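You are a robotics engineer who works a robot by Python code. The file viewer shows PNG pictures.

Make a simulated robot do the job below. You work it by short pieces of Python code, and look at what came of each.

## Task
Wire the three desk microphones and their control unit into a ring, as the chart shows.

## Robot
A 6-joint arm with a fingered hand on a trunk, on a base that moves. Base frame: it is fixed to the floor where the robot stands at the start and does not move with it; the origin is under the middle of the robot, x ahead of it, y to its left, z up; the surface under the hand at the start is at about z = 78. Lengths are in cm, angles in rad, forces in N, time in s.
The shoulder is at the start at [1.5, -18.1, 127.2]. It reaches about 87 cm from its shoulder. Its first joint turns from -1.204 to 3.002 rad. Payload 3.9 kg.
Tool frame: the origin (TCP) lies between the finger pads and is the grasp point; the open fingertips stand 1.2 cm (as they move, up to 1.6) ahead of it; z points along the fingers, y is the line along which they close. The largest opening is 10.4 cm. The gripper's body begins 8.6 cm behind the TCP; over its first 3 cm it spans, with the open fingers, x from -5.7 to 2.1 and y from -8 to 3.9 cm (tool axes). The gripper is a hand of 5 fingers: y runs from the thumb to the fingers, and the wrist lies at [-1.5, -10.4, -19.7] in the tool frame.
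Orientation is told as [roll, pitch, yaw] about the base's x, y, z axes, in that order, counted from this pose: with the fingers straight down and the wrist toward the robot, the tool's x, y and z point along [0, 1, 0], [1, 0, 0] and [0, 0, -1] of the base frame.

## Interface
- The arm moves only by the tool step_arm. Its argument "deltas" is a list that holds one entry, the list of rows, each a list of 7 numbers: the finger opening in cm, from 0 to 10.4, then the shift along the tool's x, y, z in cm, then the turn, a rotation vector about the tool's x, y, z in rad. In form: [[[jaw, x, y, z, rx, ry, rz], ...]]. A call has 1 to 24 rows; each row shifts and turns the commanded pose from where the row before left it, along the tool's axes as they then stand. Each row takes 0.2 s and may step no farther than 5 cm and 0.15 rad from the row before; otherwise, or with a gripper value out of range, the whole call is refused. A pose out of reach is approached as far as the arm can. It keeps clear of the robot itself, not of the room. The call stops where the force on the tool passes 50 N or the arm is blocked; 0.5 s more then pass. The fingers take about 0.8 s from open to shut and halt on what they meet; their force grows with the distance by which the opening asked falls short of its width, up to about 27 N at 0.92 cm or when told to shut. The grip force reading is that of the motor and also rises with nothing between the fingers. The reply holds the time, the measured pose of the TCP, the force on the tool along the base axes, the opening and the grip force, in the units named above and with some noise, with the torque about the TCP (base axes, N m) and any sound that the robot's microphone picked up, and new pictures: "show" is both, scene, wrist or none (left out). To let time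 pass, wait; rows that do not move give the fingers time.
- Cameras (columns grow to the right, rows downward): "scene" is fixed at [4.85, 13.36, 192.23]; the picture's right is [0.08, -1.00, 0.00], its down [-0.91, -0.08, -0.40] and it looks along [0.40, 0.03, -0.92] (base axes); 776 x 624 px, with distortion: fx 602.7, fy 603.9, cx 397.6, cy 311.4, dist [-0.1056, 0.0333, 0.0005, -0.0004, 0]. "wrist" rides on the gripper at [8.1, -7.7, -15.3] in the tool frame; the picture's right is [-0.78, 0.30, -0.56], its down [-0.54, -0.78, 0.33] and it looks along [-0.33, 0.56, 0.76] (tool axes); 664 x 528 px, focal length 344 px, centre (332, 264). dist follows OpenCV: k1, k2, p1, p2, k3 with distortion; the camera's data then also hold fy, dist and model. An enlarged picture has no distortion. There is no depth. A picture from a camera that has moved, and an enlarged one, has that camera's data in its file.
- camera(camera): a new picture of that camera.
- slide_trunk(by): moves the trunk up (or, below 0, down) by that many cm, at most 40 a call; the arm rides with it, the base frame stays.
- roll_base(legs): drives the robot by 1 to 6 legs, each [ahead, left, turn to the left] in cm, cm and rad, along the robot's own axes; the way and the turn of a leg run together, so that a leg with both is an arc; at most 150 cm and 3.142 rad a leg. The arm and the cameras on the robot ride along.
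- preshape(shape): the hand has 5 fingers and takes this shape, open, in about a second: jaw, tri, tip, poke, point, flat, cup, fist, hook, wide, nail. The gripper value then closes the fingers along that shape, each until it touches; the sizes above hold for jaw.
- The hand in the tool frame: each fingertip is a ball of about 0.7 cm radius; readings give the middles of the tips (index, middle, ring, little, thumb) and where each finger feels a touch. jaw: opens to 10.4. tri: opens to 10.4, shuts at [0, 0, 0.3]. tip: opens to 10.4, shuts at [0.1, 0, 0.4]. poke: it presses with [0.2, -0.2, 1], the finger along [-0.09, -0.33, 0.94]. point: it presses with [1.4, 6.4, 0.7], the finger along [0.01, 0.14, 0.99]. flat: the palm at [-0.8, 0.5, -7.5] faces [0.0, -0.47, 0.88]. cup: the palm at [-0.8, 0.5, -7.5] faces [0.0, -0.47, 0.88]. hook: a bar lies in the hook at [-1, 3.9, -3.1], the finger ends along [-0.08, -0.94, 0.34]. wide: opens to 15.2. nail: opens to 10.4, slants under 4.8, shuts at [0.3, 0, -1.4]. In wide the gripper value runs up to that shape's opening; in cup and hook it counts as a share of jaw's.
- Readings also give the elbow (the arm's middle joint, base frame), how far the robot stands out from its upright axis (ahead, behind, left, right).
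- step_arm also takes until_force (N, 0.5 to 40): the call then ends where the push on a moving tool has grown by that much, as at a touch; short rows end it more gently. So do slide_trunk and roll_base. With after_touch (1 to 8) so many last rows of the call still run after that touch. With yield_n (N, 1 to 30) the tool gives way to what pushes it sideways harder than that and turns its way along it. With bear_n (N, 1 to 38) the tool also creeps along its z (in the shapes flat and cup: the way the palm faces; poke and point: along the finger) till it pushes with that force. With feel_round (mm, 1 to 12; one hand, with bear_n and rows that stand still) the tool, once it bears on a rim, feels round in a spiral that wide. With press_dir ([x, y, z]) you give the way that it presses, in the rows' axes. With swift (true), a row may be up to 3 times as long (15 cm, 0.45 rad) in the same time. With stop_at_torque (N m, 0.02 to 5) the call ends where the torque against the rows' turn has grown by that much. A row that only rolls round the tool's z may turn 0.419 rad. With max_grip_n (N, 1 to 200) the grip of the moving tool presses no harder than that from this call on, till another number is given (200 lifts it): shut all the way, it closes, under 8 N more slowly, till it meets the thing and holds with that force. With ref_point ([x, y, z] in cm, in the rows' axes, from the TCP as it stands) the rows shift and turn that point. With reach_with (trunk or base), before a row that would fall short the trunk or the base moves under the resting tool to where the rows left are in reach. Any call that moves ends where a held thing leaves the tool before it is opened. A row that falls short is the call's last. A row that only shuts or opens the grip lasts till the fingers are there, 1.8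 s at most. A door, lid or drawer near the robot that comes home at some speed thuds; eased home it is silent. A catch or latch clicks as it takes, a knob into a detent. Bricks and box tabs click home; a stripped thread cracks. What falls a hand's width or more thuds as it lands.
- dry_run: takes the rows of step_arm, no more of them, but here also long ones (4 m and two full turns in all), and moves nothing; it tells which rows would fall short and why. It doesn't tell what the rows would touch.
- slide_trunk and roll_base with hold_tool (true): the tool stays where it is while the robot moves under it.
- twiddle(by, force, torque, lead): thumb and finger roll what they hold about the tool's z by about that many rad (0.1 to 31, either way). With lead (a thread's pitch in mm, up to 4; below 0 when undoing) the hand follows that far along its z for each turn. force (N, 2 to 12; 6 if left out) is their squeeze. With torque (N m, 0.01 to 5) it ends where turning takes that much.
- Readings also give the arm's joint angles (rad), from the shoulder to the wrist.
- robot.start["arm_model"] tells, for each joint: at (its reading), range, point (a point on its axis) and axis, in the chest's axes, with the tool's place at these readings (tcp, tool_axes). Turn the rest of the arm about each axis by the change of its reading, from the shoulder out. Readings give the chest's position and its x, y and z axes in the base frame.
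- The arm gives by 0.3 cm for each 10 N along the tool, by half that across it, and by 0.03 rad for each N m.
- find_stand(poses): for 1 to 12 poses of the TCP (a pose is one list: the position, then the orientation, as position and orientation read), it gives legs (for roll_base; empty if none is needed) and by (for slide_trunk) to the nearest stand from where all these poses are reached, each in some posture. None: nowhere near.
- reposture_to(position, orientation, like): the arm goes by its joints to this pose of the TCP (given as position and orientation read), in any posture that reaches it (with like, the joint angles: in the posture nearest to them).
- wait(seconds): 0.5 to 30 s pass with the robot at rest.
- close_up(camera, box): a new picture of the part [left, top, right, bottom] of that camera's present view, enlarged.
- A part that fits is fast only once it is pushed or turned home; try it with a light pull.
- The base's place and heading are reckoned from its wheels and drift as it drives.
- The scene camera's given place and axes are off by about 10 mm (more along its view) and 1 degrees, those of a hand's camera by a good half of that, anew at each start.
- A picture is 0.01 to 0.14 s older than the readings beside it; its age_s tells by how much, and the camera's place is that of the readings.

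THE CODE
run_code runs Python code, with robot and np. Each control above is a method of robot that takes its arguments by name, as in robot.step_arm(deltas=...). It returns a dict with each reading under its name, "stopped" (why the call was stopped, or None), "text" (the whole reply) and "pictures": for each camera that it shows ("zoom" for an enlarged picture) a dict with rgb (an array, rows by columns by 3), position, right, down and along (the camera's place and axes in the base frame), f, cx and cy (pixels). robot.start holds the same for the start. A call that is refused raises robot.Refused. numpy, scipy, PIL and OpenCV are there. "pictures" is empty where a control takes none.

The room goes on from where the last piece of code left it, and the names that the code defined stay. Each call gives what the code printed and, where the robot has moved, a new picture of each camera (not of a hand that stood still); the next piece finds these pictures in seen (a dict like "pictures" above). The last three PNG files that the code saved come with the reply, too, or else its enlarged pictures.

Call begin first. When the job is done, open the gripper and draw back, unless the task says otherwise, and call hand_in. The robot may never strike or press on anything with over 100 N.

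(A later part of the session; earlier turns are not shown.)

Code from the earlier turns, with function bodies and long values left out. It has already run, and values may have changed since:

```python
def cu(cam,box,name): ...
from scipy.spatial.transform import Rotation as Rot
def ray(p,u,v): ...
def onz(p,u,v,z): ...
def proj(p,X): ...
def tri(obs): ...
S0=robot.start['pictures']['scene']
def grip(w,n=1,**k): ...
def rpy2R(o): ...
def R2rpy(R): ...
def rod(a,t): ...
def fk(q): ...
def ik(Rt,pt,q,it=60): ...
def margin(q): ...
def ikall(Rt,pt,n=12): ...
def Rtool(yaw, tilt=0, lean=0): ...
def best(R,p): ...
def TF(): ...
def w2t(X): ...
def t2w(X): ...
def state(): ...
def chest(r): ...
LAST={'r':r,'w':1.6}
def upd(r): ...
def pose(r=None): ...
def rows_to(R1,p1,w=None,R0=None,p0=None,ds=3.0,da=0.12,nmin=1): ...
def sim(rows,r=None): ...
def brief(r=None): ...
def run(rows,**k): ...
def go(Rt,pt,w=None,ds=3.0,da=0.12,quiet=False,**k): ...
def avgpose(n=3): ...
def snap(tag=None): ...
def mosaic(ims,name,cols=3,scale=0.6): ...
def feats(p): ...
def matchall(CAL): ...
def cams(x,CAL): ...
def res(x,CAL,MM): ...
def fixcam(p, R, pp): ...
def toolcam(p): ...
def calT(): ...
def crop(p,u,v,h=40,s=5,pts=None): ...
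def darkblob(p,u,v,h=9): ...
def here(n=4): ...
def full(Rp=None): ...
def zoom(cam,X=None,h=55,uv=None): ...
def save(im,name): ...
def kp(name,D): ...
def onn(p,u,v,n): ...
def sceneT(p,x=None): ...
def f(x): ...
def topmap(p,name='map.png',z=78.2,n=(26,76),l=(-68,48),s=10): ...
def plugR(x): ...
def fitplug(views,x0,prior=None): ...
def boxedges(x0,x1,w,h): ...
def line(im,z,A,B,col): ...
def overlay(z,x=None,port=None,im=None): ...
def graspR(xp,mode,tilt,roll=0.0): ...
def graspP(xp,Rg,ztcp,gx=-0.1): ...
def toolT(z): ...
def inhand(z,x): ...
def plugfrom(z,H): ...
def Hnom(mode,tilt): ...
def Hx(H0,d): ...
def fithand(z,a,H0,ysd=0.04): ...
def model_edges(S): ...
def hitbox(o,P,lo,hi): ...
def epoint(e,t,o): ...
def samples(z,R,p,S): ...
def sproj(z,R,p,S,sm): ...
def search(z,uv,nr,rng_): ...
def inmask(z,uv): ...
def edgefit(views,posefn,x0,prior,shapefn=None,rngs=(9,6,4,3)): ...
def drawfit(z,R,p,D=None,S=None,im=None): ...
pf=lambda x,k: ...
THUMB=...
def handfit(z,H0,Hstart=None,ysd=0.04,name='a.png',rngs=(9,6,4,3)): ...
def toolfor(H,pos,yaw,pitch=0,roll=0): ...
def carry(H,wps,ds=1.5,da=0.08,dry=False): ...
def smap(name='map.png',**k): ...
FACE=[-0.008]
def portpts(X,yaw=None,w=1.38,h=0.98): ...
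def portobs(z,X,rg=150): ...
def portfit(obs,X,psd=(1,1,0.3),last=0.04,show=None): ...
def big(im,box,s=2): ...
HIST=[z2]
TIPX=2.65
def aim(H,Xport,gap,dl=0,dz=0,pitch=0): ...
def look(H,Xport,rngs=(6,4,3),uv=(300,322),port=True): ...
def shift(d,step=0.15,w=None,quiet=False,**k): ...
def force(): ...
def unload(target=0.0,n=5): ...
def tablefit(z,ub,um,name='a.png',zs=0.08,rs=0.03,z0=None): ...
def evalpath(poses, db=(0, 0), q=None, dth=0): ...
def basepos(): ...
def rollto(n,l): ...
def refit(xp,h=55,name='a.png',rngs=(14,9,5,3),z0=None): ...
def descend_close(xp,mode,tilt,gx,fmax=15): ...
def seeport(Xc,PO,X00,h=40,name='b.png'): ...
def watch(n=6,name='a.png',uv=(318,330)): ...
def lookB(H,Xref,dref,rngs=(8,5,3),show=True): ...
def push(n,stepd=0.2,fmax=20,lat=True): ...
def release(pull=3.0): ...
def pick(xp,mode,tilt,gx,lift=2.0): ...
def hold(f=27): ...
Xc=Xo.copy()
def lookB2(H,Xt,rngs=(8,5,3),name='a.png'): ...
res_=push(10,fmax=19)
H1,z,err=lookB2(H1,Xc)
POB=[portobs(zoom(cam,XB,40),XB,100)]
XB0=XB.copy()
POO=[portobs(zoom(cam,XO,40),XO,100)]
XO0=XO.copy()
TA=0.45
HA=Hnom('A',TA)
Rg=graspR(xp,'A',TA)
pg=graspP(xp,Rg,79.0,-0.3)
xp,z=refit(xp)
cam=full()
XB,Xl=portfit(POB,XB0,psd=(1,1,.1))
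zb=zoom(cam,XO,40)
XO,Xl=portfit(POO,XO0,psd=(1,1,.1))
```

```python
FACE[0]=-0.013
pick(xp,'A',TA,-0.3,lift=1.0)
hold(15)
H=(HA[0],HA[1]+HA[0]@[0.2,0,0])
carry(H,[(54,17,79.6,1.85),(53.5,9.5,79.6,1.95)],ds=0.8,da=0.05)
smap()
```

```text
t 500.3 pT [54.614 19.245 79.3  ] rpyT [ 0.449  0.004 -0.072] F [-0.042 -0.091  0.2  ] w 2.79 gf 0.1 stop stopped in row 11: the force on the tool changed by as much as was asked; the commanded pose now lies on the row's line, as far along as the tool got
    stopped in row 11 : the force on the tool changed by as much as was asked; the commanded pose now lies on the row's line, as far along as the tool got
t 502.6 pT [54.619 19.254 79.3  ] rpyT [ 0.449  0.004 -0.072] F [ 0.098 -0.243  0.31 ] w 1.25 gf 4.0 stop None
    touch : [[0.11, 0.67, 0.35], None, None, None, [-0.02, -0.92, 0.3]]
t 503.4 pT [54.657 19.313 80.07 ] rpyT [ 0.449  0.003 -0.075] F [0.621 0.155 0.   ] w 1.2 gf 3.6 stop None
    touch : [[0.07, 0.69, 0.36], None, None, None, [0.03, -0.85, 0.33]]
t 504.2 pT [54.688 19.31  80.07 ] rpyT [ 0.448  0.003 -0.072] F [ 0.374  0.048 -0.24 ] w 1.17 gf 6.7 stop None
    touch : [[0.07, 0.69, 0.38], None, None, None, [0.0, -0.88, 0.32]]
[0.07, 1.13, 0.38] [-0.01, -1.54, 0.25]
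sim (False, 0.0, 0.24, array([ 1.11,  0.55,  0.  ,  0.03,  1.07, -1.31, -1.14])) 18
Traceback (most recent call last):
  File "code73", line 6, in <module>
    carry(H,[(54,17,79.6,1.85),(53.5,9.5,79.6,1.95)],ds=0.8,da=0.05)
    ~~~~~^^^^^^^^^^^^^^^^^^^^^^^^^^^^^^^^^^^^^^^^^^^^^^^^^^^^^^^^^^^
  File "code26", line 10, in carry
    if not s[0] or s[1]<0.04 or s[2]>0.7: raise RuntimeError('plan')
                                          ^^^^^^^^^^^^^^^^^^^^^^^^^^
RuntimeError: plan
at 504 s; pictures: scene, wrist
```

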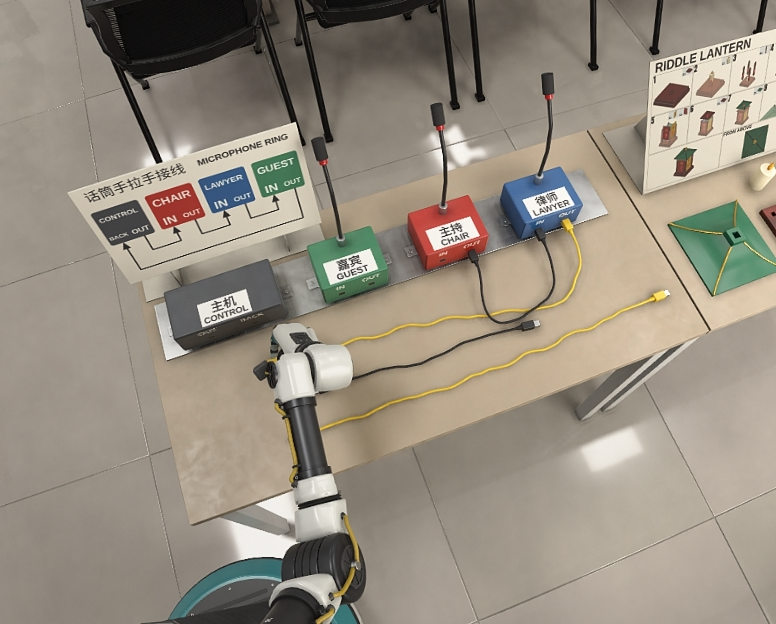

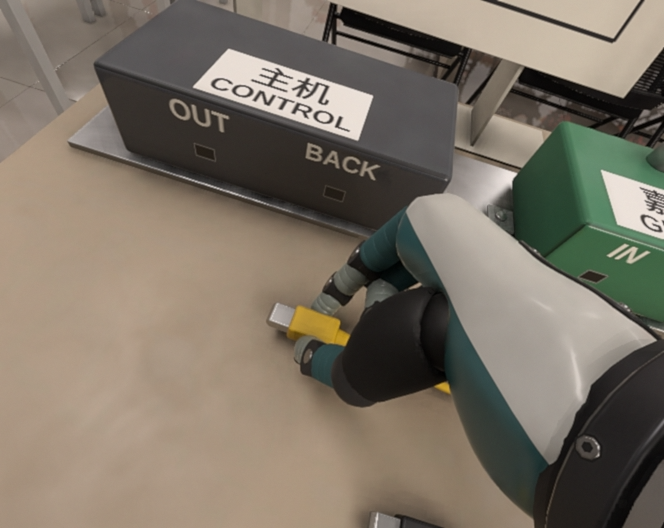

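```python
carry(H,[(53.5,18.5,79.6,1.9)],ds=0.8,da=0.05)
rollto(0,44.5)
smap()
```

```text
sim (True, 0.73, 0.06, array([ 0.57,  0.49,  0.  ,  0.98,  1.13, -1.28, -0.55])) 9
t 507.3 pT [53.646 17.973 80.51 ] rpyT [ 0.453 -0.008  0.328] F [0.265 0.098 0.1  ] w 1.23 gf 6.5 stop None
    touch : [[0.05, 0.69, 0.37], None, None, None, [-0.05, -0.92, 0.3]]
t 509.2 pT [53.441  8.77  80.39 ] rpyT [ 0.453 -0.008  0.328] F [ 0.133  0.049 -0.4  ] w 1.23 gf 7.2 stop None
    touch : [[0.17, 0.73, 0.38], None, None, None, [0.05, -0.99, 0.35]]
base (array([-0.033, 44.45 ]), -0.006000000000000005)
at 509 s; pictures: scene, wrist, map.png
```

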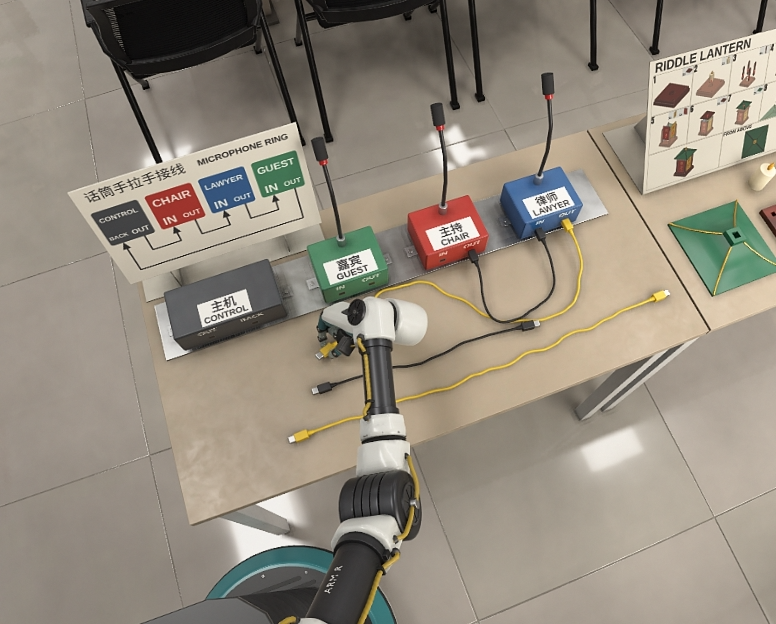

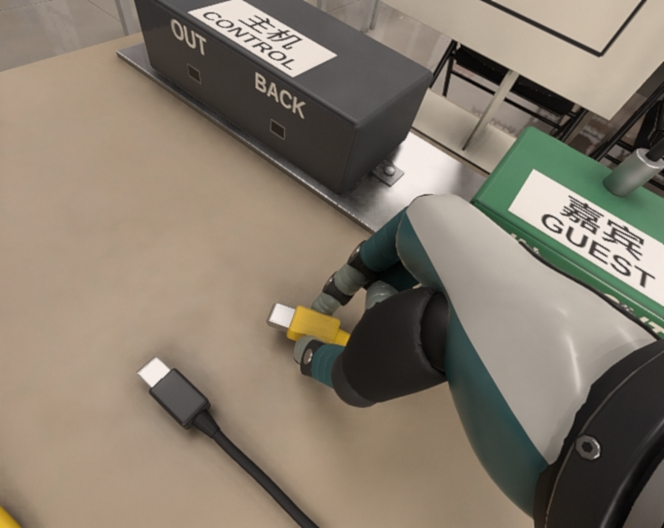

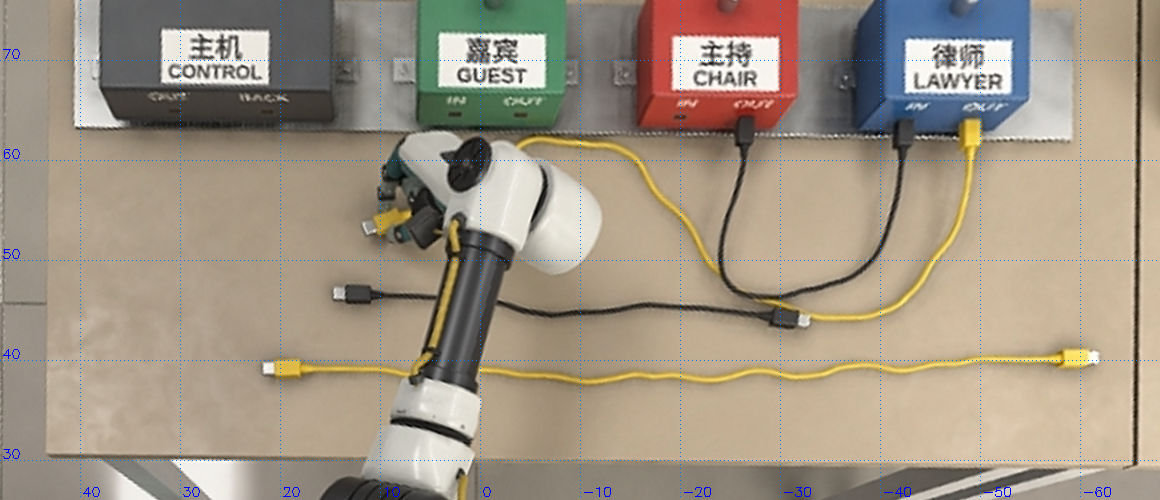

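```python
def setdown():
    r=shift((0,0,-2.0),step=0.15,until_force=2.5)
    run([[1.7,0,0,0,0,0,0],[2.2,0,0,0,0,0,0],[2.9,0,0,0,0,0,0]]);shift((0,0,4),step=0.8)
setdown()
go(Rtool(0,0.4),(45,9,86))
rollto(0,51)
go(Rtool(0,0.45),(45,9,84.5))
cam=full();z=zoom(cam,(46.5,12.3,78.5),h=55);save(z,'a.png');smap()
```

```text
t 511.8 pT [53.583  8.936 79.29 ] rpyT [ 0.453 -0.008  0.328] F [1.667 0.996 0.2  ] w 1.19 gf 8.8 stop stopped in row 11: the force on the tool changed by as much as was asked; the commanded pose now lies on the row's line, as far along as the tool got
    touch : [[0.05, 0.65, 0.35], None, None, None, [0.12, -0.88, 0.29]]
    stopped in row 11 : the force on the tool changed by as much as was asked; the commanded pose now lies on the row's line, as far along as the tool got
t 515.4 pT [53.397  9.011 83.34 ] rpyT [ 0.453 -0.008  0.328] F [-0.174 -0.14   0.5  ] w 2.82 gf 0.0 stop None
t 516.7 pT [45.123  9.032 85.81 ] rpyT [ 0.395 -0.004 -0.001] F [-0.201 -0.678  0.4  ] w 2.82 gf 0.1 stop None
t 518.4 pT [45.019 15.449 85.84 ] rpyT [ 0.395 -0.004 -0.001] F [ 0.693 -0.648 -0.5  ] w 2.82 gf 0.0 stop None
base (array([-0.32 , 50.325]), -0.015000000000000013)
t 520.0 pT [45.084  9.116 84.48 ] rpyT [0.447 0.003 0.   ] F [ 1.042 -0.368  0.2  ] w 2.82 gf 0.0 stop None
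at 522 s; pictures: scene, wrist, a.png, map.png
```

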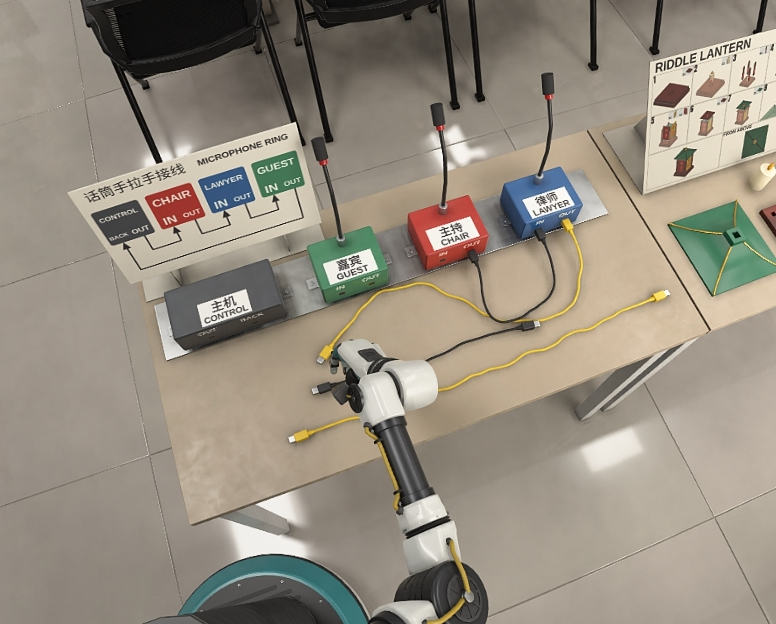

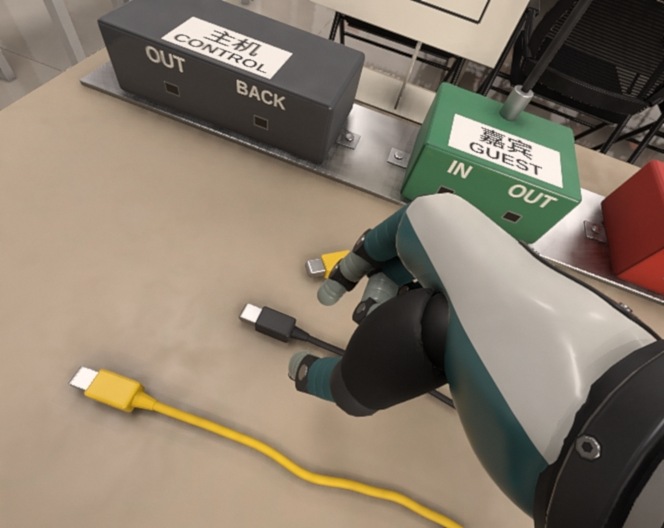

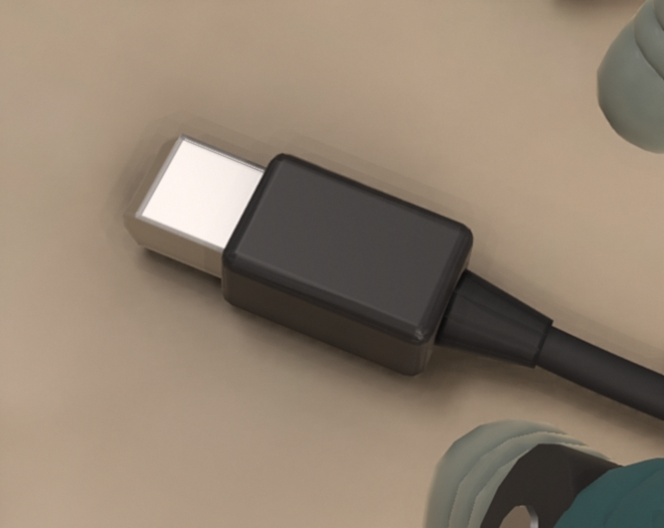

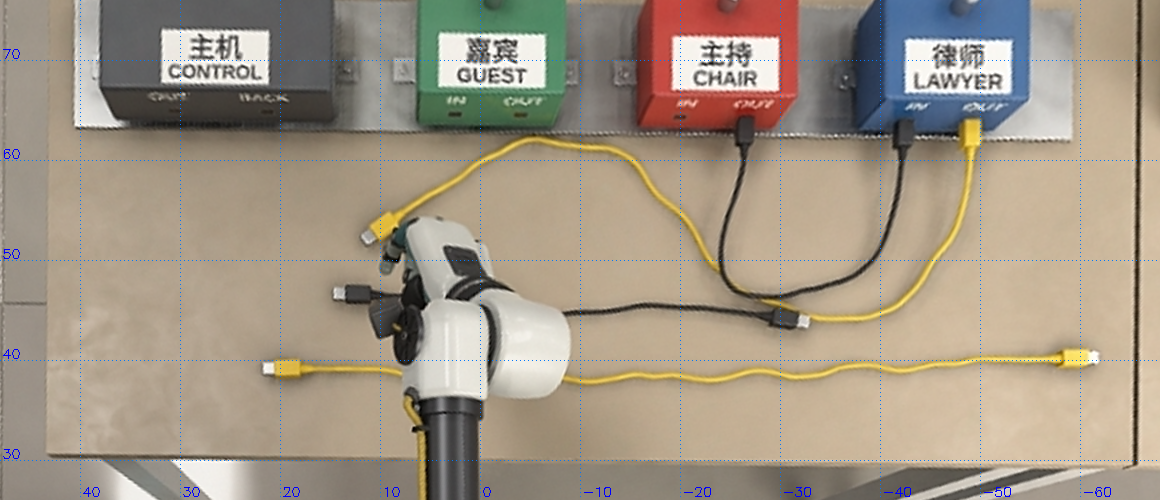

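```python
xp=tablefit(z,(350,247),(200,190),'b.png')
Rg=graspR(xp,'A',TA);pg=graspP(xp,Rg,79.0,-0.35)
print(evalpath([(Rg,pg),toolfor(HA,(45,24,82),1.3),toolfor(HA,(49,24,82),0.5),toolfor(HA,(55,21,82),0),toolfor(HA,(62.3,21,81.1),0),toolfor(Hnom('A',0.6),(62.3,21,81.1),0)]))
cam=full();POB=[portobs(zoom(cam,XB,40),XB,120)];XB,_=portfit(POB,XB0,psd=(1,1,.1))
go(Rg,pg+[0,0,4.0],w=2.7)
go(Rg,pg+[0,0,2.2])
xp,z=refit(xp)
cam=full();zb=zoom(cam,XB,40);POB.append(portobs(zb,XB,100));XB,Xl=portfit(POB,XB0,psd=(1,1,.1));save(overlay(zb,port=Xl),'b.png')
```

```text
plug [46.589 12.125 78.395  0.007  0.084  1.516] sd [0.021 0.01  0.052 0.009 0.012 0.005]
([0.93, 0.59, 0.35, 0.31, 0.31, 0.33], array([ 0.5 , -0.07,  0.  ,  0.98, -0.85, -1.04,  2.08]))
port [63.558 20.861 81.114] sd [0.106 0.059 0.077] view offs [ 0. -0. -0.] res 0.23
t 525.0 pT [46.587 11.529 83.   ] rpyT [ 0.455  0.002 -0.056] F [-0.148  0.398  0.3  ] w 2.74 gf 0.1 stop None
t 525.8 pT [46.698 11.676 81.21 ] rpyT [ 0.444 -0.004 -0.053] F [ 0.72 -0.11 -0.2 ] w 2.73 gf 0.1 stop None
plug [46.67  12.036 78.5    0.011  0.009  1.545] sd [0.016 0.006 0.036 0.008 0.014 0.006]
port [63.594 20.837 81.134] sd [0.086 0.046 0.061] view offs [-0.03  0.02 -0.02  0.03 -0.02  0.03] res 0.24
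at 530 s; pictures: scene, wrist, a.png, b.png
```

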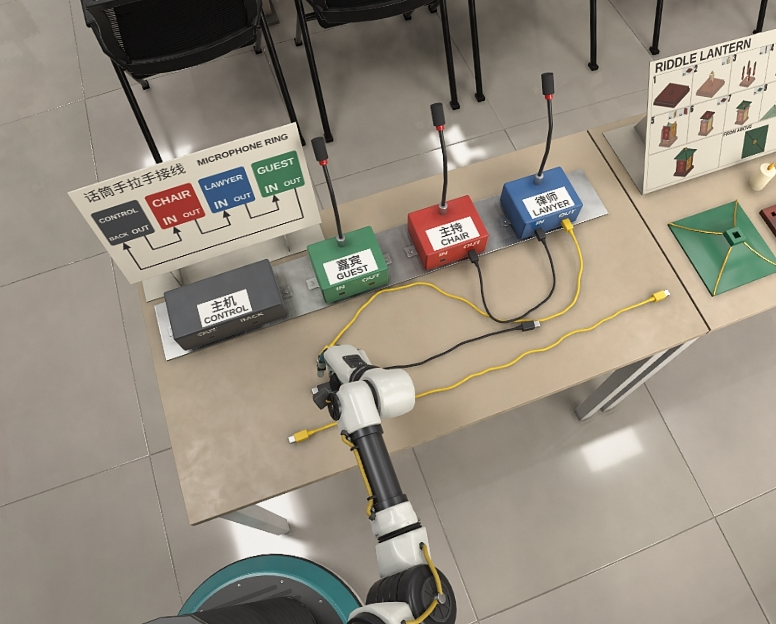

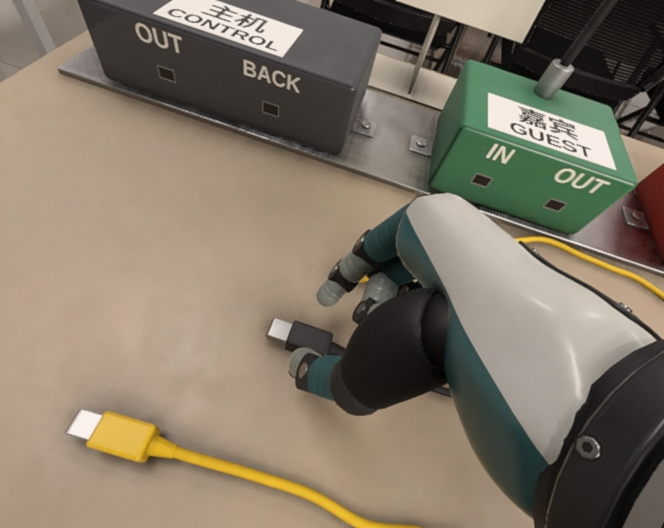

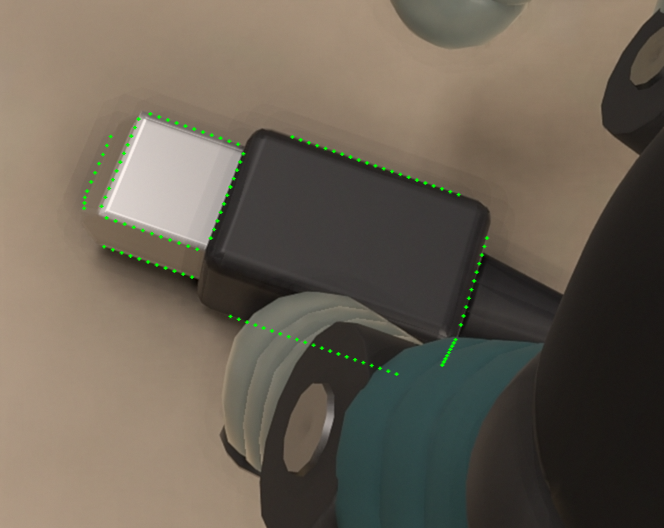

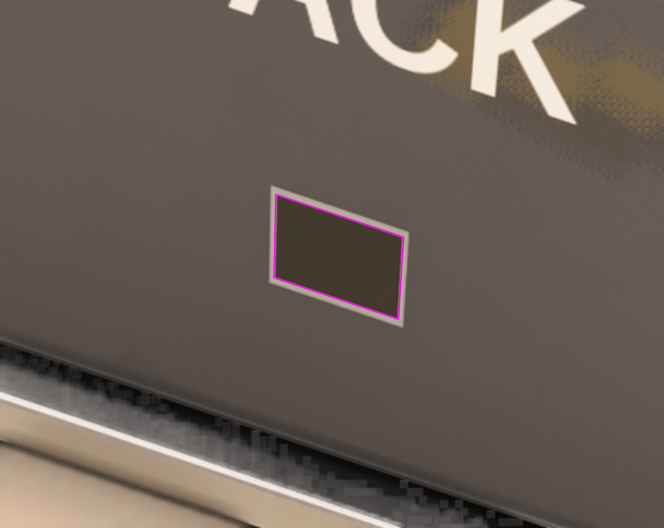

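```python
print('chart corner',tri([(sceneT(S0),320,221),(cam,528,40)]))
pick(xp,'A',TA,-0.35,lift=2.5)
hold(20)
H0=HA
cam=full();z=zoom(cam,uv=(305,325),h=55);H=handfit(z,H0,(HA[0],HA[1]+HA[0]@[0.2,0,-0.05]),rngs=(14,9,5,3),name='b.png')
carry(H,[(45,24,82,1.3),(49,25,82,0.5),(55,21.5,81.5,0)],ds=1.2,da=0.07)
XB,cam=seeport(XB,POB,XB0,name=None)
z=zoom(cam,uv=(305,325),h=55);H=handfit(z,H0,H,rngs=(9,5,3));smap()
```

```text
chart corner (array([77.272,  1.719, 87.049]), [0.392, 0.392])
t 533.1 pT [46.681 11.518 79.32 ] rpyT [ 0.453  0.002 -0.024] F [ 0.791 -0.913  0.   ] w 2.73 gf 0.1 stop stopped in row 11: the force on the tool changed by as much as was asked; the commanded pose now lies on the row's line, as far along as the tool got
    stopped in row 11 : the force on the tool changed by as much as was asked; the commanded pose now lies on the row's line, as far along as the tool got
t 535.3 pT [46.662 11.549 79.31 ] rpyT [ 0.455  0.    -0.025] F [-0.302 -0.059  1.12 ] w 0.98 gf 4.0 stop None
    touch : [[0.08, 0.92, 0.39], None, None, None, [-0.06, -0.79, 0.51]]
t 536.7 pT [46.559 11.564 81.88 ] rpyT [ 0.454  0.002 -0.024] F [-0.182  0.083 -0.4  ] w 0.98 gf 4.0 stop None
    touch : [[-0.05, 0.93, 0.38], None, None, None, [0.03, -0.67, 0.43]]
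t 537.4 pT [46.559 11.564 81.86 ] rpyT [ 0.457  0.    -0.024] F [ 0.151 -0.366 -0.34 ] w 0.94 gf 9.2 stop None
    touch : [[0.05, 0.89, 0.43], None, None, None, [0.1, -0.6, 0.27]]
[0.01, 1.42, 0.38] [0.07, -1.13, 0.34]
inhand d [ 0.245  0.01   0.284 -0.138  0.172 -0.075] sd [0.01  0.035 0.078 0.017 0.012 0.006] tip [2.481 0.185 2.035]
sim (True, 0.35, 0.09, array([ 0.22, -0.05,  0.  ,  1.45, -0.63, -1.1 ,  1.87])) 30
t 546.4 pT [54.629 21.339 81.55 ] rpyT [ 0.631  0.117 -1.501] F [ 0.239 -0.439 -1.5  ] w 0.98 gf 8.8 stop None
    touch : [[0.07, 0.88, 0.4], None, None, None, [0.12, -0.74, 0.31]]
port [63.602 20.829 81.146] sd [0.047 0.028 0.045] view offs [-0.04  0.03 -0.03  0.02 -0.02  0.02  0.01 -0.01  0.01] res 0.24
inhand d [ 0.295 -0.11  -0.116  0.03   0.053 -0.005] sd [0.004 0.014 0.029 0.008 0.008 0.004] tip [2.527 0.123 2.154]
at 549 s; pictures: scene, wrist, b.png, a.png, map.png
```

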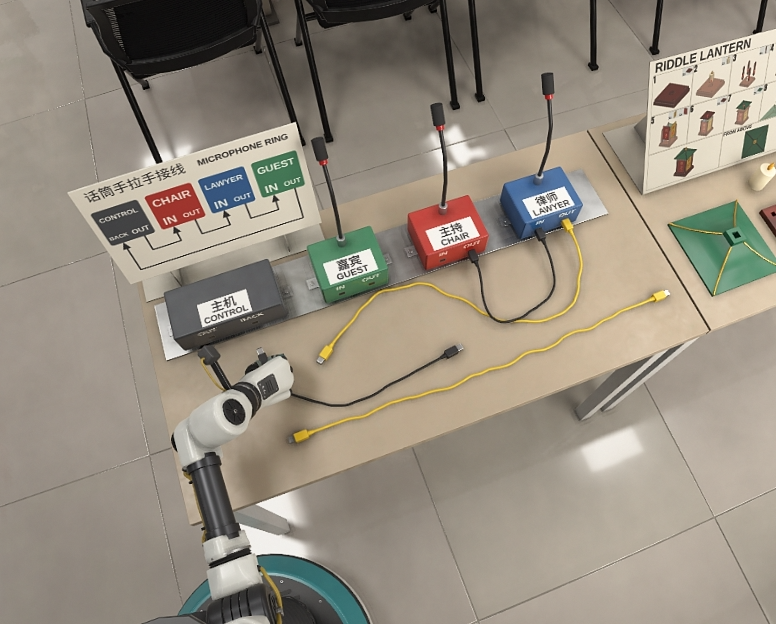

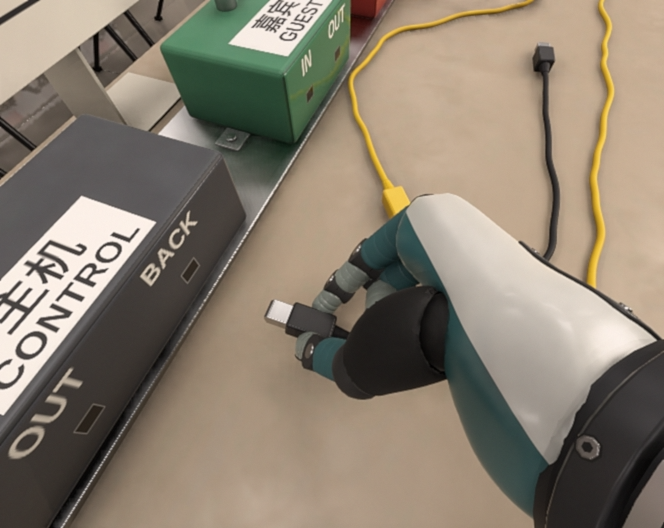

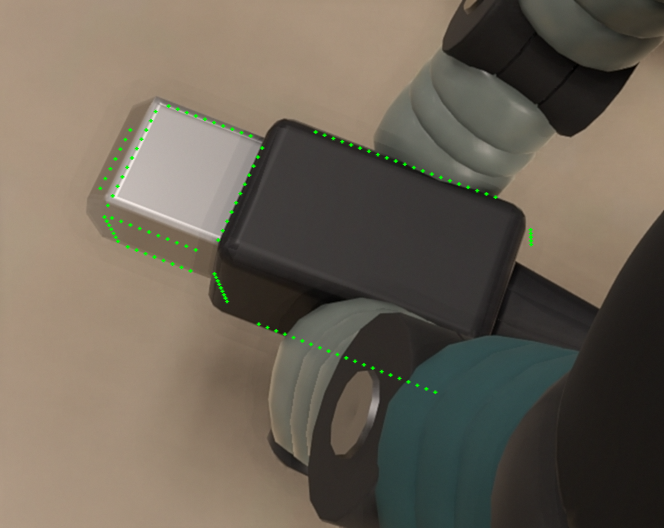

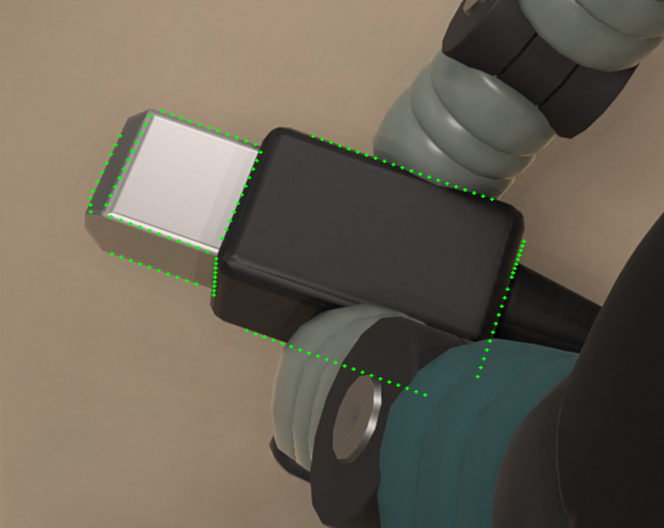

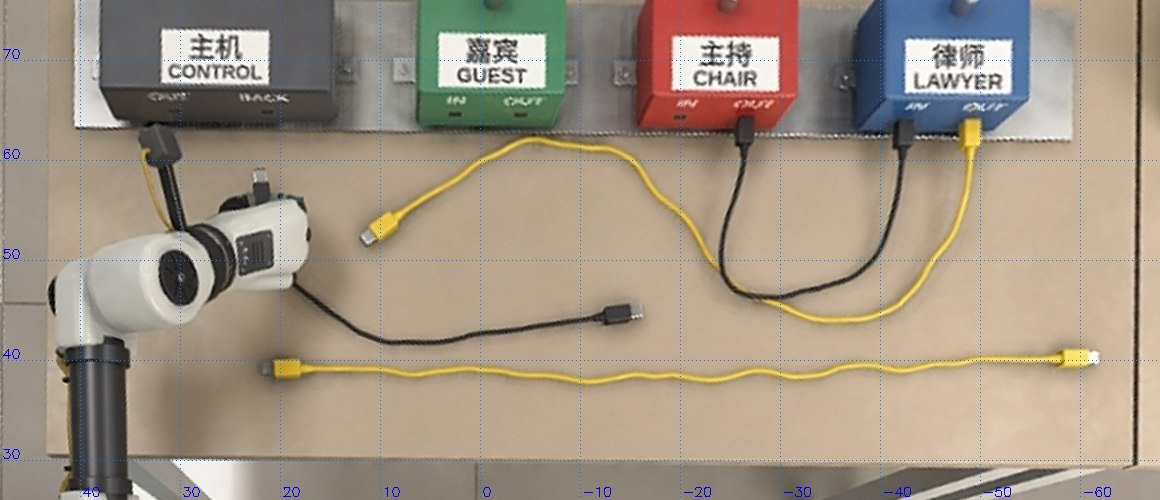

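```python
def ymid(n=3):
    v=[]
    for i in range(n):
        r=upd(robot.wait(seconds=0.5));t=r.get('touch')
        if t and t[0] and t[4]: v.append((t[0][1]+t[4][1])/2)
    return float(np.mean(v)) if v else 0.0
YM=[0.0]
def handfit(z,H0,Hstart=None,ysd=0.04,name='a.png',rngs=(9,6,4,3)):
    tc=toolcam(z);tc['excl']=[(THUMB*z['f']+[z['cx'],z['cy']]).tolist()]
    d0=np.zeros(6) if Hstart is None else np.r_[H0[0].T@(Hstart[1]-H0[1]),Rot.from_matrix(H0[0].T@Hstart[0]).as_euler('xyz')]
    d,sd,D=edgefit([tc],lambda d,k:Hx(H0,d),d0,lambda d:np.r_[(Hx(H0,d)[1][1]-YM[0])/ysd,(d[2]+0.05)/0.08,d[3:]/np.array([0.04,0.15,0.1])],rngs=rngs)
    Hn=Hx(H0,d);print('inhand d',d,'sd',sd,'tip',Hn[1]+Hn[0][:,0]*2.65)
    if name: save(drawfit(tc,*Hn),name)
    return Hn
YM[0]=ymid(4);print(YM)
carry(H,[aim(H,XB,2.0)],ds=0.7,da=0.04)
XB,cam=seeport(XB,POB,XB0,name=None)
z=zoom(cam,uv=(305,325),h=55);H=handfit(z,H0,H,rngs=(7,5,3),name='b.png')
carry(H,[aim(H,XB,0.6)],ds=0.5,da=0.03)
H,z,err=look(H,XB,uv=(296,320))
```

```text
[0.12875]
sim (True, 0.31, 0.06, array([ 0.42, -0.09,  0.  ,  1.13, -0.84, -1.17,  1.95])) 6
t 552.7 pT [58.418 20.823 81.97 ] rpyT [ 0.508 -0.03  -1.578] F [ 0.064 -0.58  -0.6  ] w 0.98 gf 9.0 stop None
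    touch : [[0.05, 0.9, 0.36], None, None, None, [0.18, -0.67, 0.39]]
port [63.615 20.81  81.159] sd [0.04  0.028 0.041] view offs [-0.07  0.05 -0.04  0.01  0.    0.01 -0.    0.01 -0.    0.04 -0.24  0.04] res 0.24
inhand d [ 0.329 -0.08  -0.103  0.112  0.058  0.005] sd [0.004 0.015 0.03  0.011 0.009 0.005] tip [2.556 0.068 2.169]
sim (True, 0.3, 0.05, array([ 0.47, -0.1 ,  0.  ,  1.  , -0.97, -1.14,  2.04])) 3
t 556.4 pT [59.613 21.1   81.72 ] rpyT [ 0.51  -0.113 -1.587] F [-0.78  -0.742 -0.7  ] w 0.98 gf 9.1 stop None
    touch : [[0.08, 0.83, 0.4], None, None, None, [0.07, -0.72, 0.38]]
inhand d [ 0.344 -0.121 -0.177  0.054  0.002  0.009] sd [0.006 0.016 0.033 0.009 0.012 0.006] tip [2.606 0.097 2.11 ]
port [63.539 20.789 81.147] sd [0.011 0.025 0.04 ] view offs [-0. -0. -0.] res 0.34
plug [60.272 20.895 81.03  -0.06  -0.057 -0.001] tip-port [-0.621  0.104  0.033]
at 559 s; pictures: scene, wrist, b.png, a.png
```

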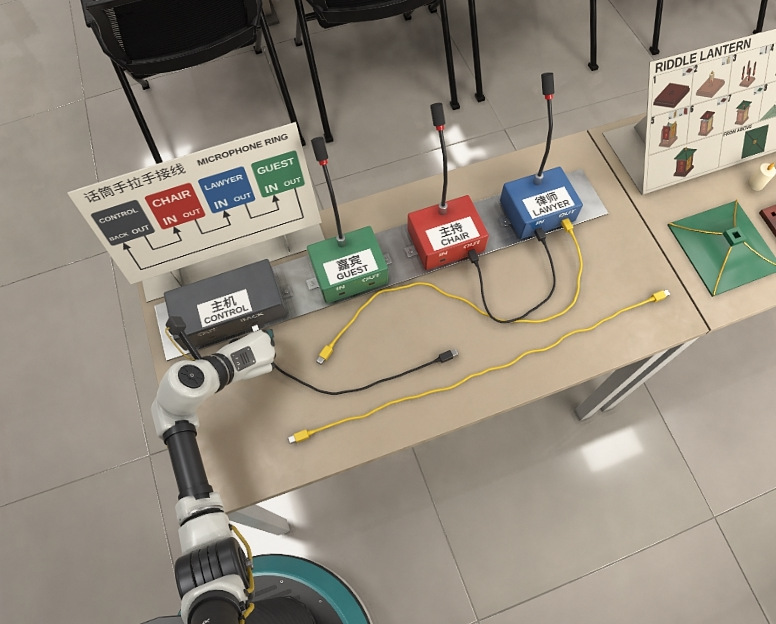

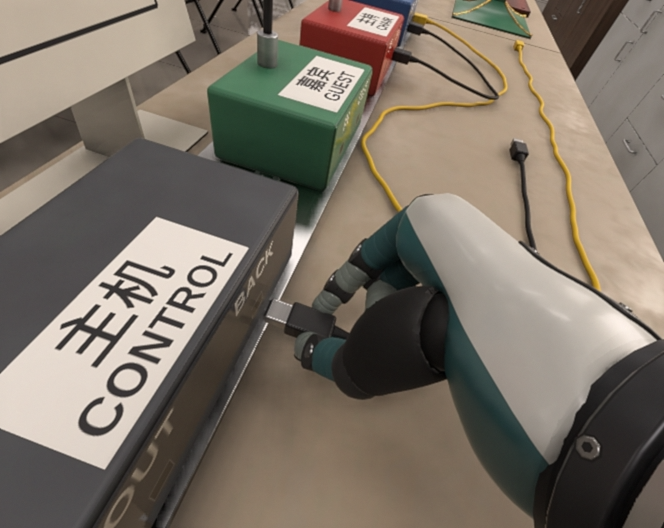

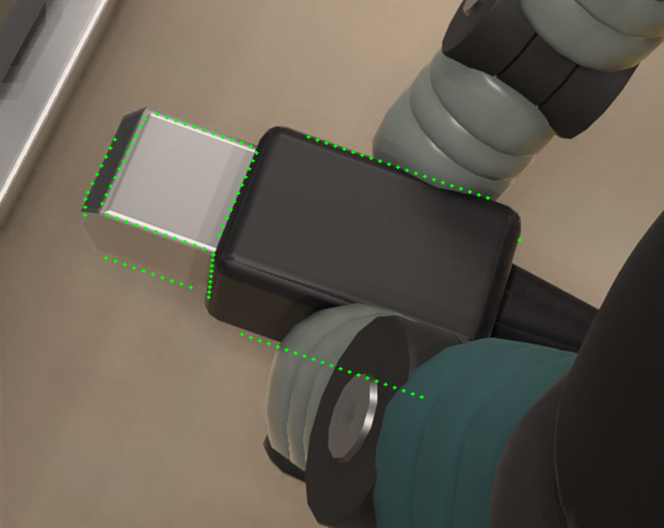

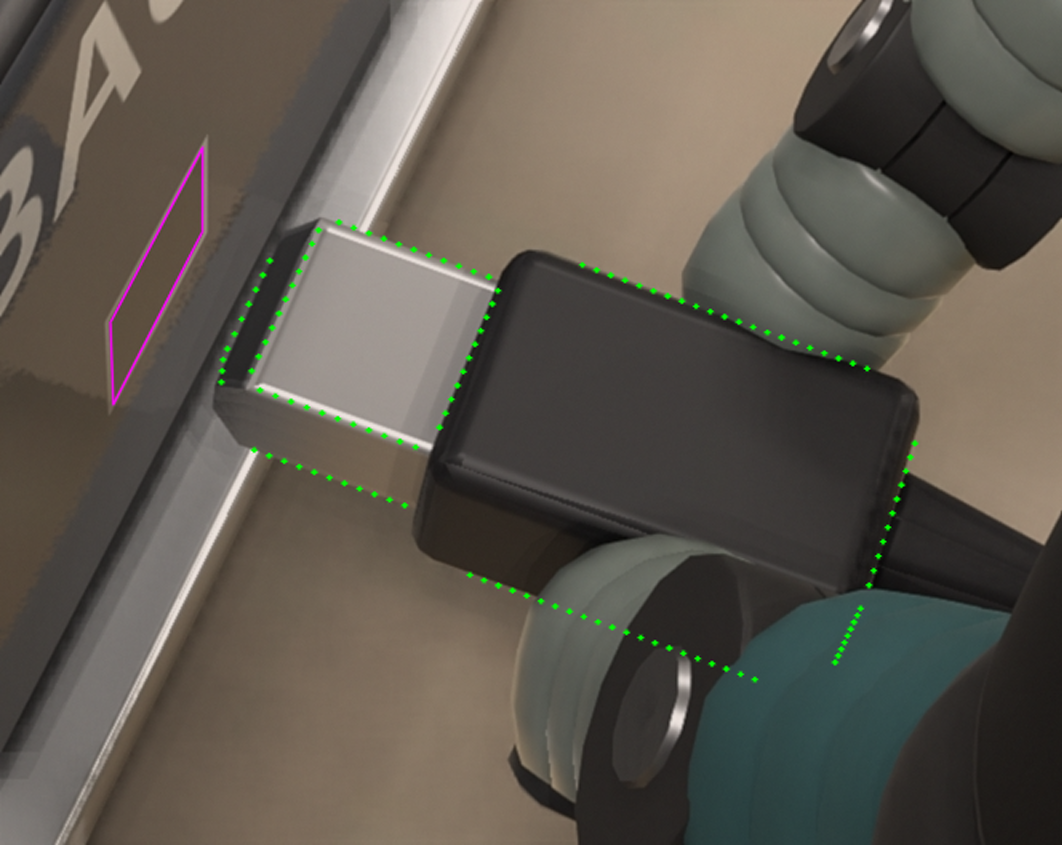

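```python
def trim(H,rv,d):
    R,p=pose();tip=H[1]+H[0][:,0]*TIPX
    v=R.T@t2w(d);w=R.T@t2w(rv);n=2
    r=run([[float(LAST['w']),*(v/n).tolist(),*(w/n).tolist()]]*n,ref_point=tip.tolist());brief()
trim(H,(0.06,0.03,-0.01),(0.2,-0.1,-0.02))
H,z,err=look(H,XB,uv=(296,320))
```

```text
t 559.5 pT [59.809 20.999 81.83 ] rpyT [ 0.478 -0.051 -1.592] F [ 0.083  0.182 -0.8  ] w 0.98 gf 8.4 stop None
    touch : [[-0.07, 0.95, 0.44], None, None, None, [0.08, -0.7, 0.45]]
inhand d [ 0.361 -0.123 -0.171  0.052  0.001 -0.001] sd [0.006 0.017 0.034 0.008 0.013 0.006] tip [2.625 0.125 2.109]
port [64.058 20.633 81.18 ] sd [0.013 0.034 0.047] view offs [ 0. -0.  0.] res 1.1
plug [60.465 20.836 81.11   0.001 -0.027 -0.021] tip-port [-0.944  0.148  0.003]
at 562 s; pictures: scene, wrist, a.png
```

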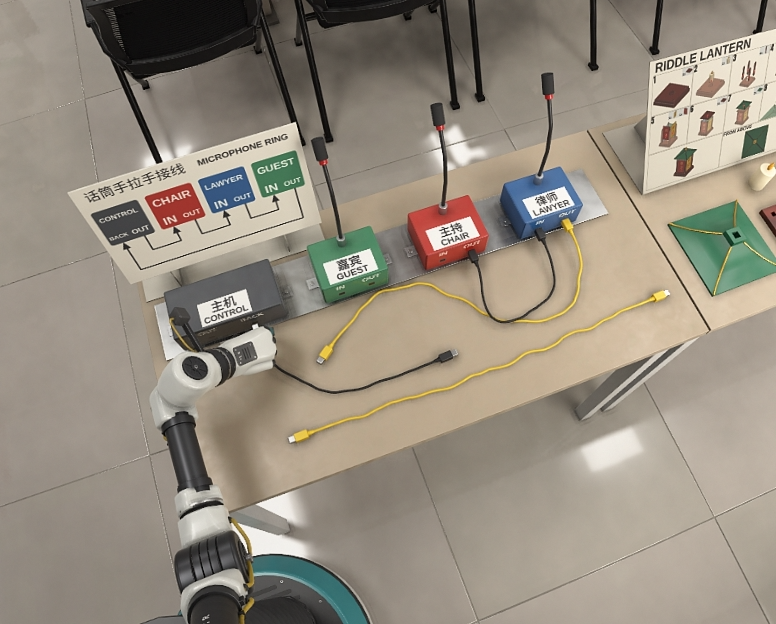

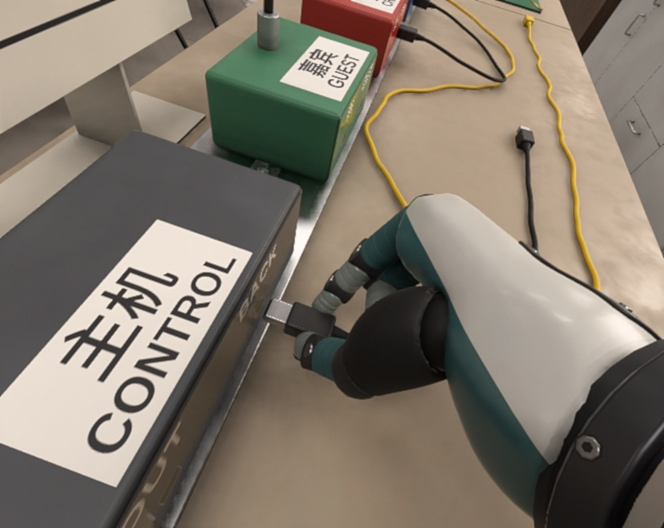

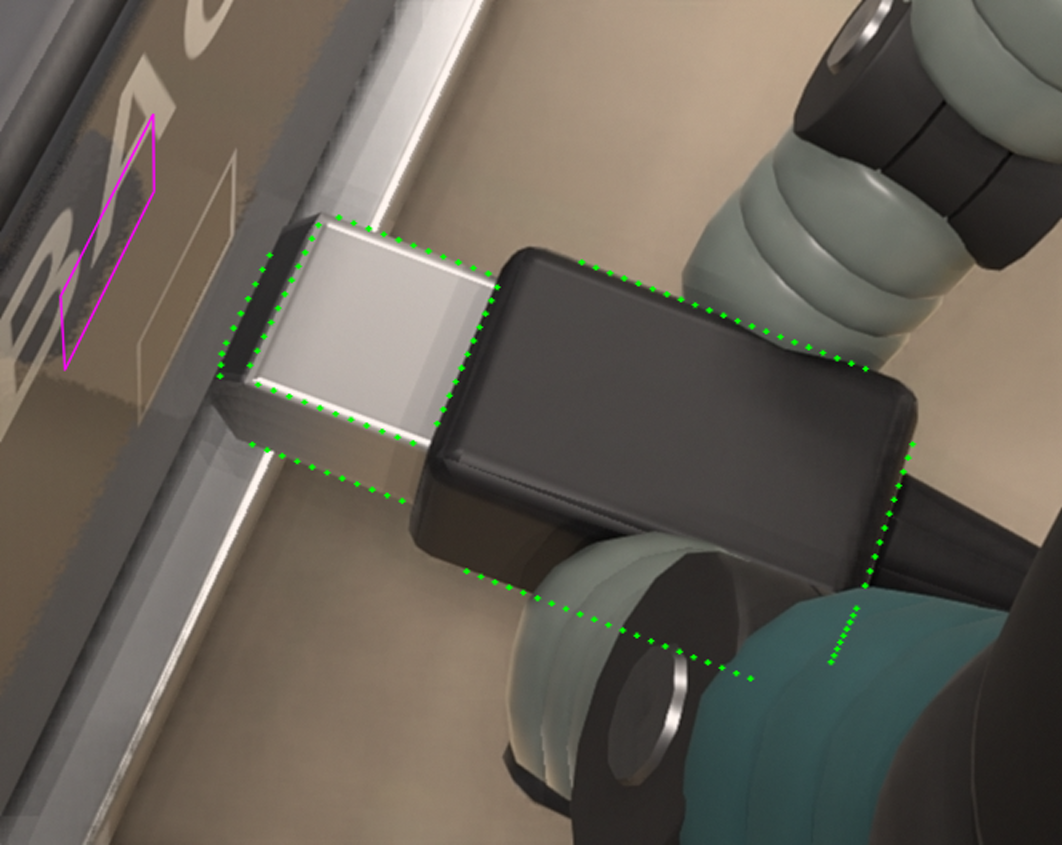

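```python
Xl=portfit([portobs(z,XB,18)],XB,psd=(0.06,0.08,0.04),last=0.001)[0]
xp=plugfrom(z,H);err=xp[:3]+plugR(xp)[:,0]*TIPX-Xl;print(err)
def look(H,Xport,rngs=(6,4,3),uv=(296,320),port=True,rg=18):
    cam=full();z=zoom(cam,uv=uv,h=55);HIST.append(z)
    Hn=handfit(z,H0,H,name=None,rngs=rngs);xp=plugfrom(z,Hn);tip=xp[:3]+plugR(xp)[:,0]*TIPX
    Xl=np.array(Xport)
    if port:
        o=portobs(z,Xport,rg);Xl=portfit([o],Xport,psd=(0.06,0.08,0.04),last=0.001)[0]
    print('plug',xp,'tip-port',tip-Xl)
    save(big(overlay(z,port=Xl,im=drawfit(z,plugR(xp),xp[:3])),(0,0,664,528),1.4),'a.png');return Hn,z,tip-Xl
if np.abs(err[1:]).max()<0.15:
    r=shift((-err[0]+0.45,-err[1]-0.01,-err[2]),step=0.1,until_force=4);print(force())
    H1,z,err=look(H,Xl,port=False)
```

```text
port [63.517 20.739 81.152] sd [0.009 0.023 0.04 ] view offs [-0. -0. -0.] res 0.34
[-0.403  0.042  0.031]
t 563.8 pT [60.565 20.873 81.72 ] rpyT [ 0.474 -0.05  -1.592] F [-2.166  0.554  0.3  ] w 0.98 gf 8.9 stop None
    touch : [[-0.04, 0.9, 0.41], None, None, None, [0.1, -0.7, 0.43]]
[-2.047 -1.009  0.15 ]
inhand d [ 0.41  -0.123 -0.179  0.041  0.007 -0.018] sd [0.007 0.022 0.047 0.009 0.018 0.009] tip [2.659 0.172 2.151]
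plug [61.302 20.844 81.    -0.009 -0.021 -0.038] tip-port [ 0.433  0.005 -0.095]
at 567 s; pictures: scene, wrist, a.png
```

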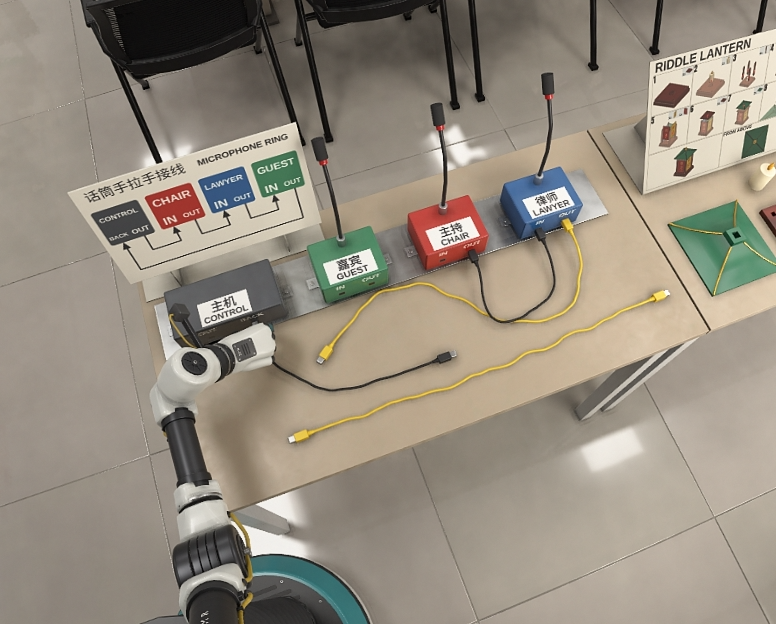

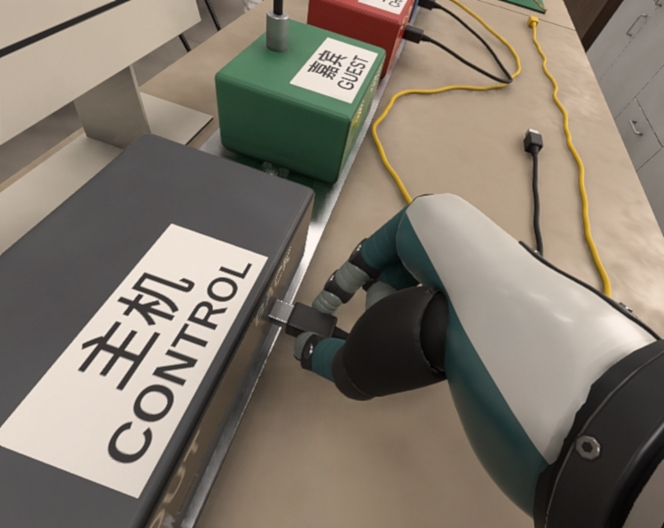

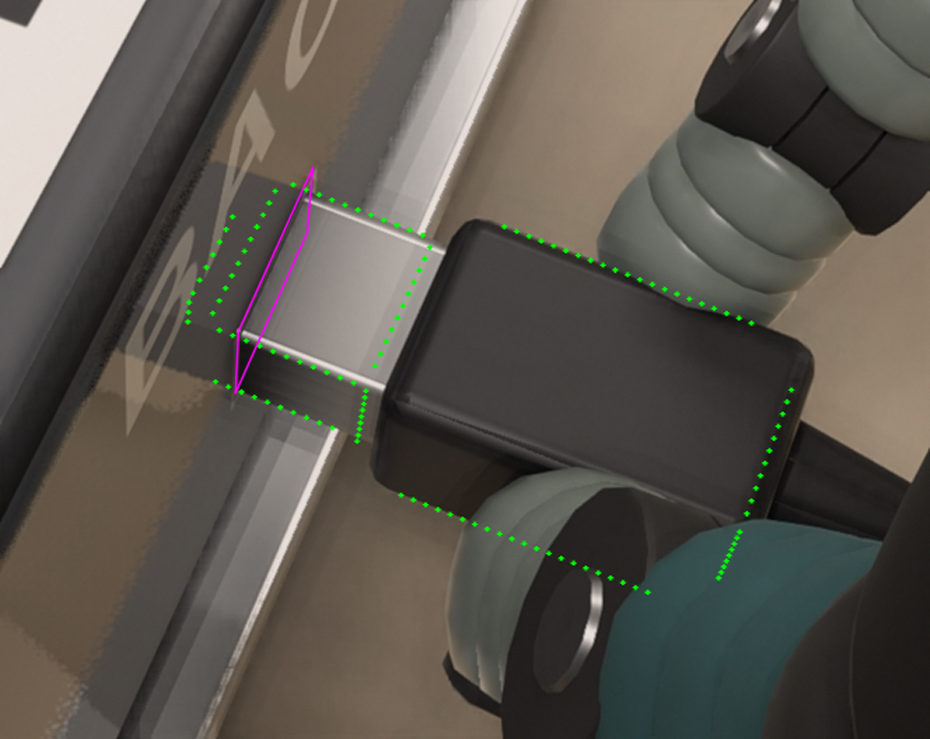

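```python
hold(26)
res_=push(12,fmax=19);print(res_)
cam=full();z=zoom(cam,uv=(300,322),h=55);save(z,'a.png')
```

```text
t 567.4 pT [60.702 20.908 81.69 ] rpyT [ 0.477 -0.05  -1.593] F [ 0.302  0.467 -0.5  ] w 1.11 gf 12.2 stop None
    touch : [[0.11, 0.89, 0.37], None, None, None, [0.18, -0.7, 0.24]]
[0.06, 1.29, 0.4] [0.11, -1.14, 0.33]
  p [60.76 21.   81.64] F [-2.7 -0.2 -0.3] gf 25.6 w 0.94 [0.06, 1.32, 0.43] [0.12, -1.1, 0.27] [0, 4] None 
  p [60.83 20.95 81.72] F [-4.1  0.4 -0.1] gf 26.0 w 0.93 [0.06, 1.32, 0.43] [0.12, -1.1, 0.27] [0, 4] None 
  p [61.18 20.94 81.73] F [-3.8  0.4 -0.1] gf 26.0 w 0.93 [0.06, 1.32, 0.43] [0.12, -1.1, 0.27] [0, 4] None 
  p [61.2  20.84 81.57] F [-6.   0.1  0.5] gf 26.3 w 0.93 [0.06, 1.32, 0.43] [0.04, -1.13, 0.34] [0, 4] None 
  p [61.25 20.88 81.79] F [-8.9  0.7  0.9] gf 25.7 w 0.93 [0.06, 1.32, 0.43] [0.04, -1.13, 0.34] [0, 4] None 
  p [61.45 20.92 81.69] F [-11.1   0.9   1. ] gf 26.2 w 0.93 [0.06, 1.32, 0.43] [0.04, -1.13, 0.34] [0, 4] None 
  p [61.67 20.98 81.71] F [-8.9  1.6  0.5] gf 26.2 w 0.93 [0.06, 1.32, 0.43] [0.13, -1.1, 0.36] [0, 4] snap 
snap
at 582 s; pictures: scene, wrist, a.png
```

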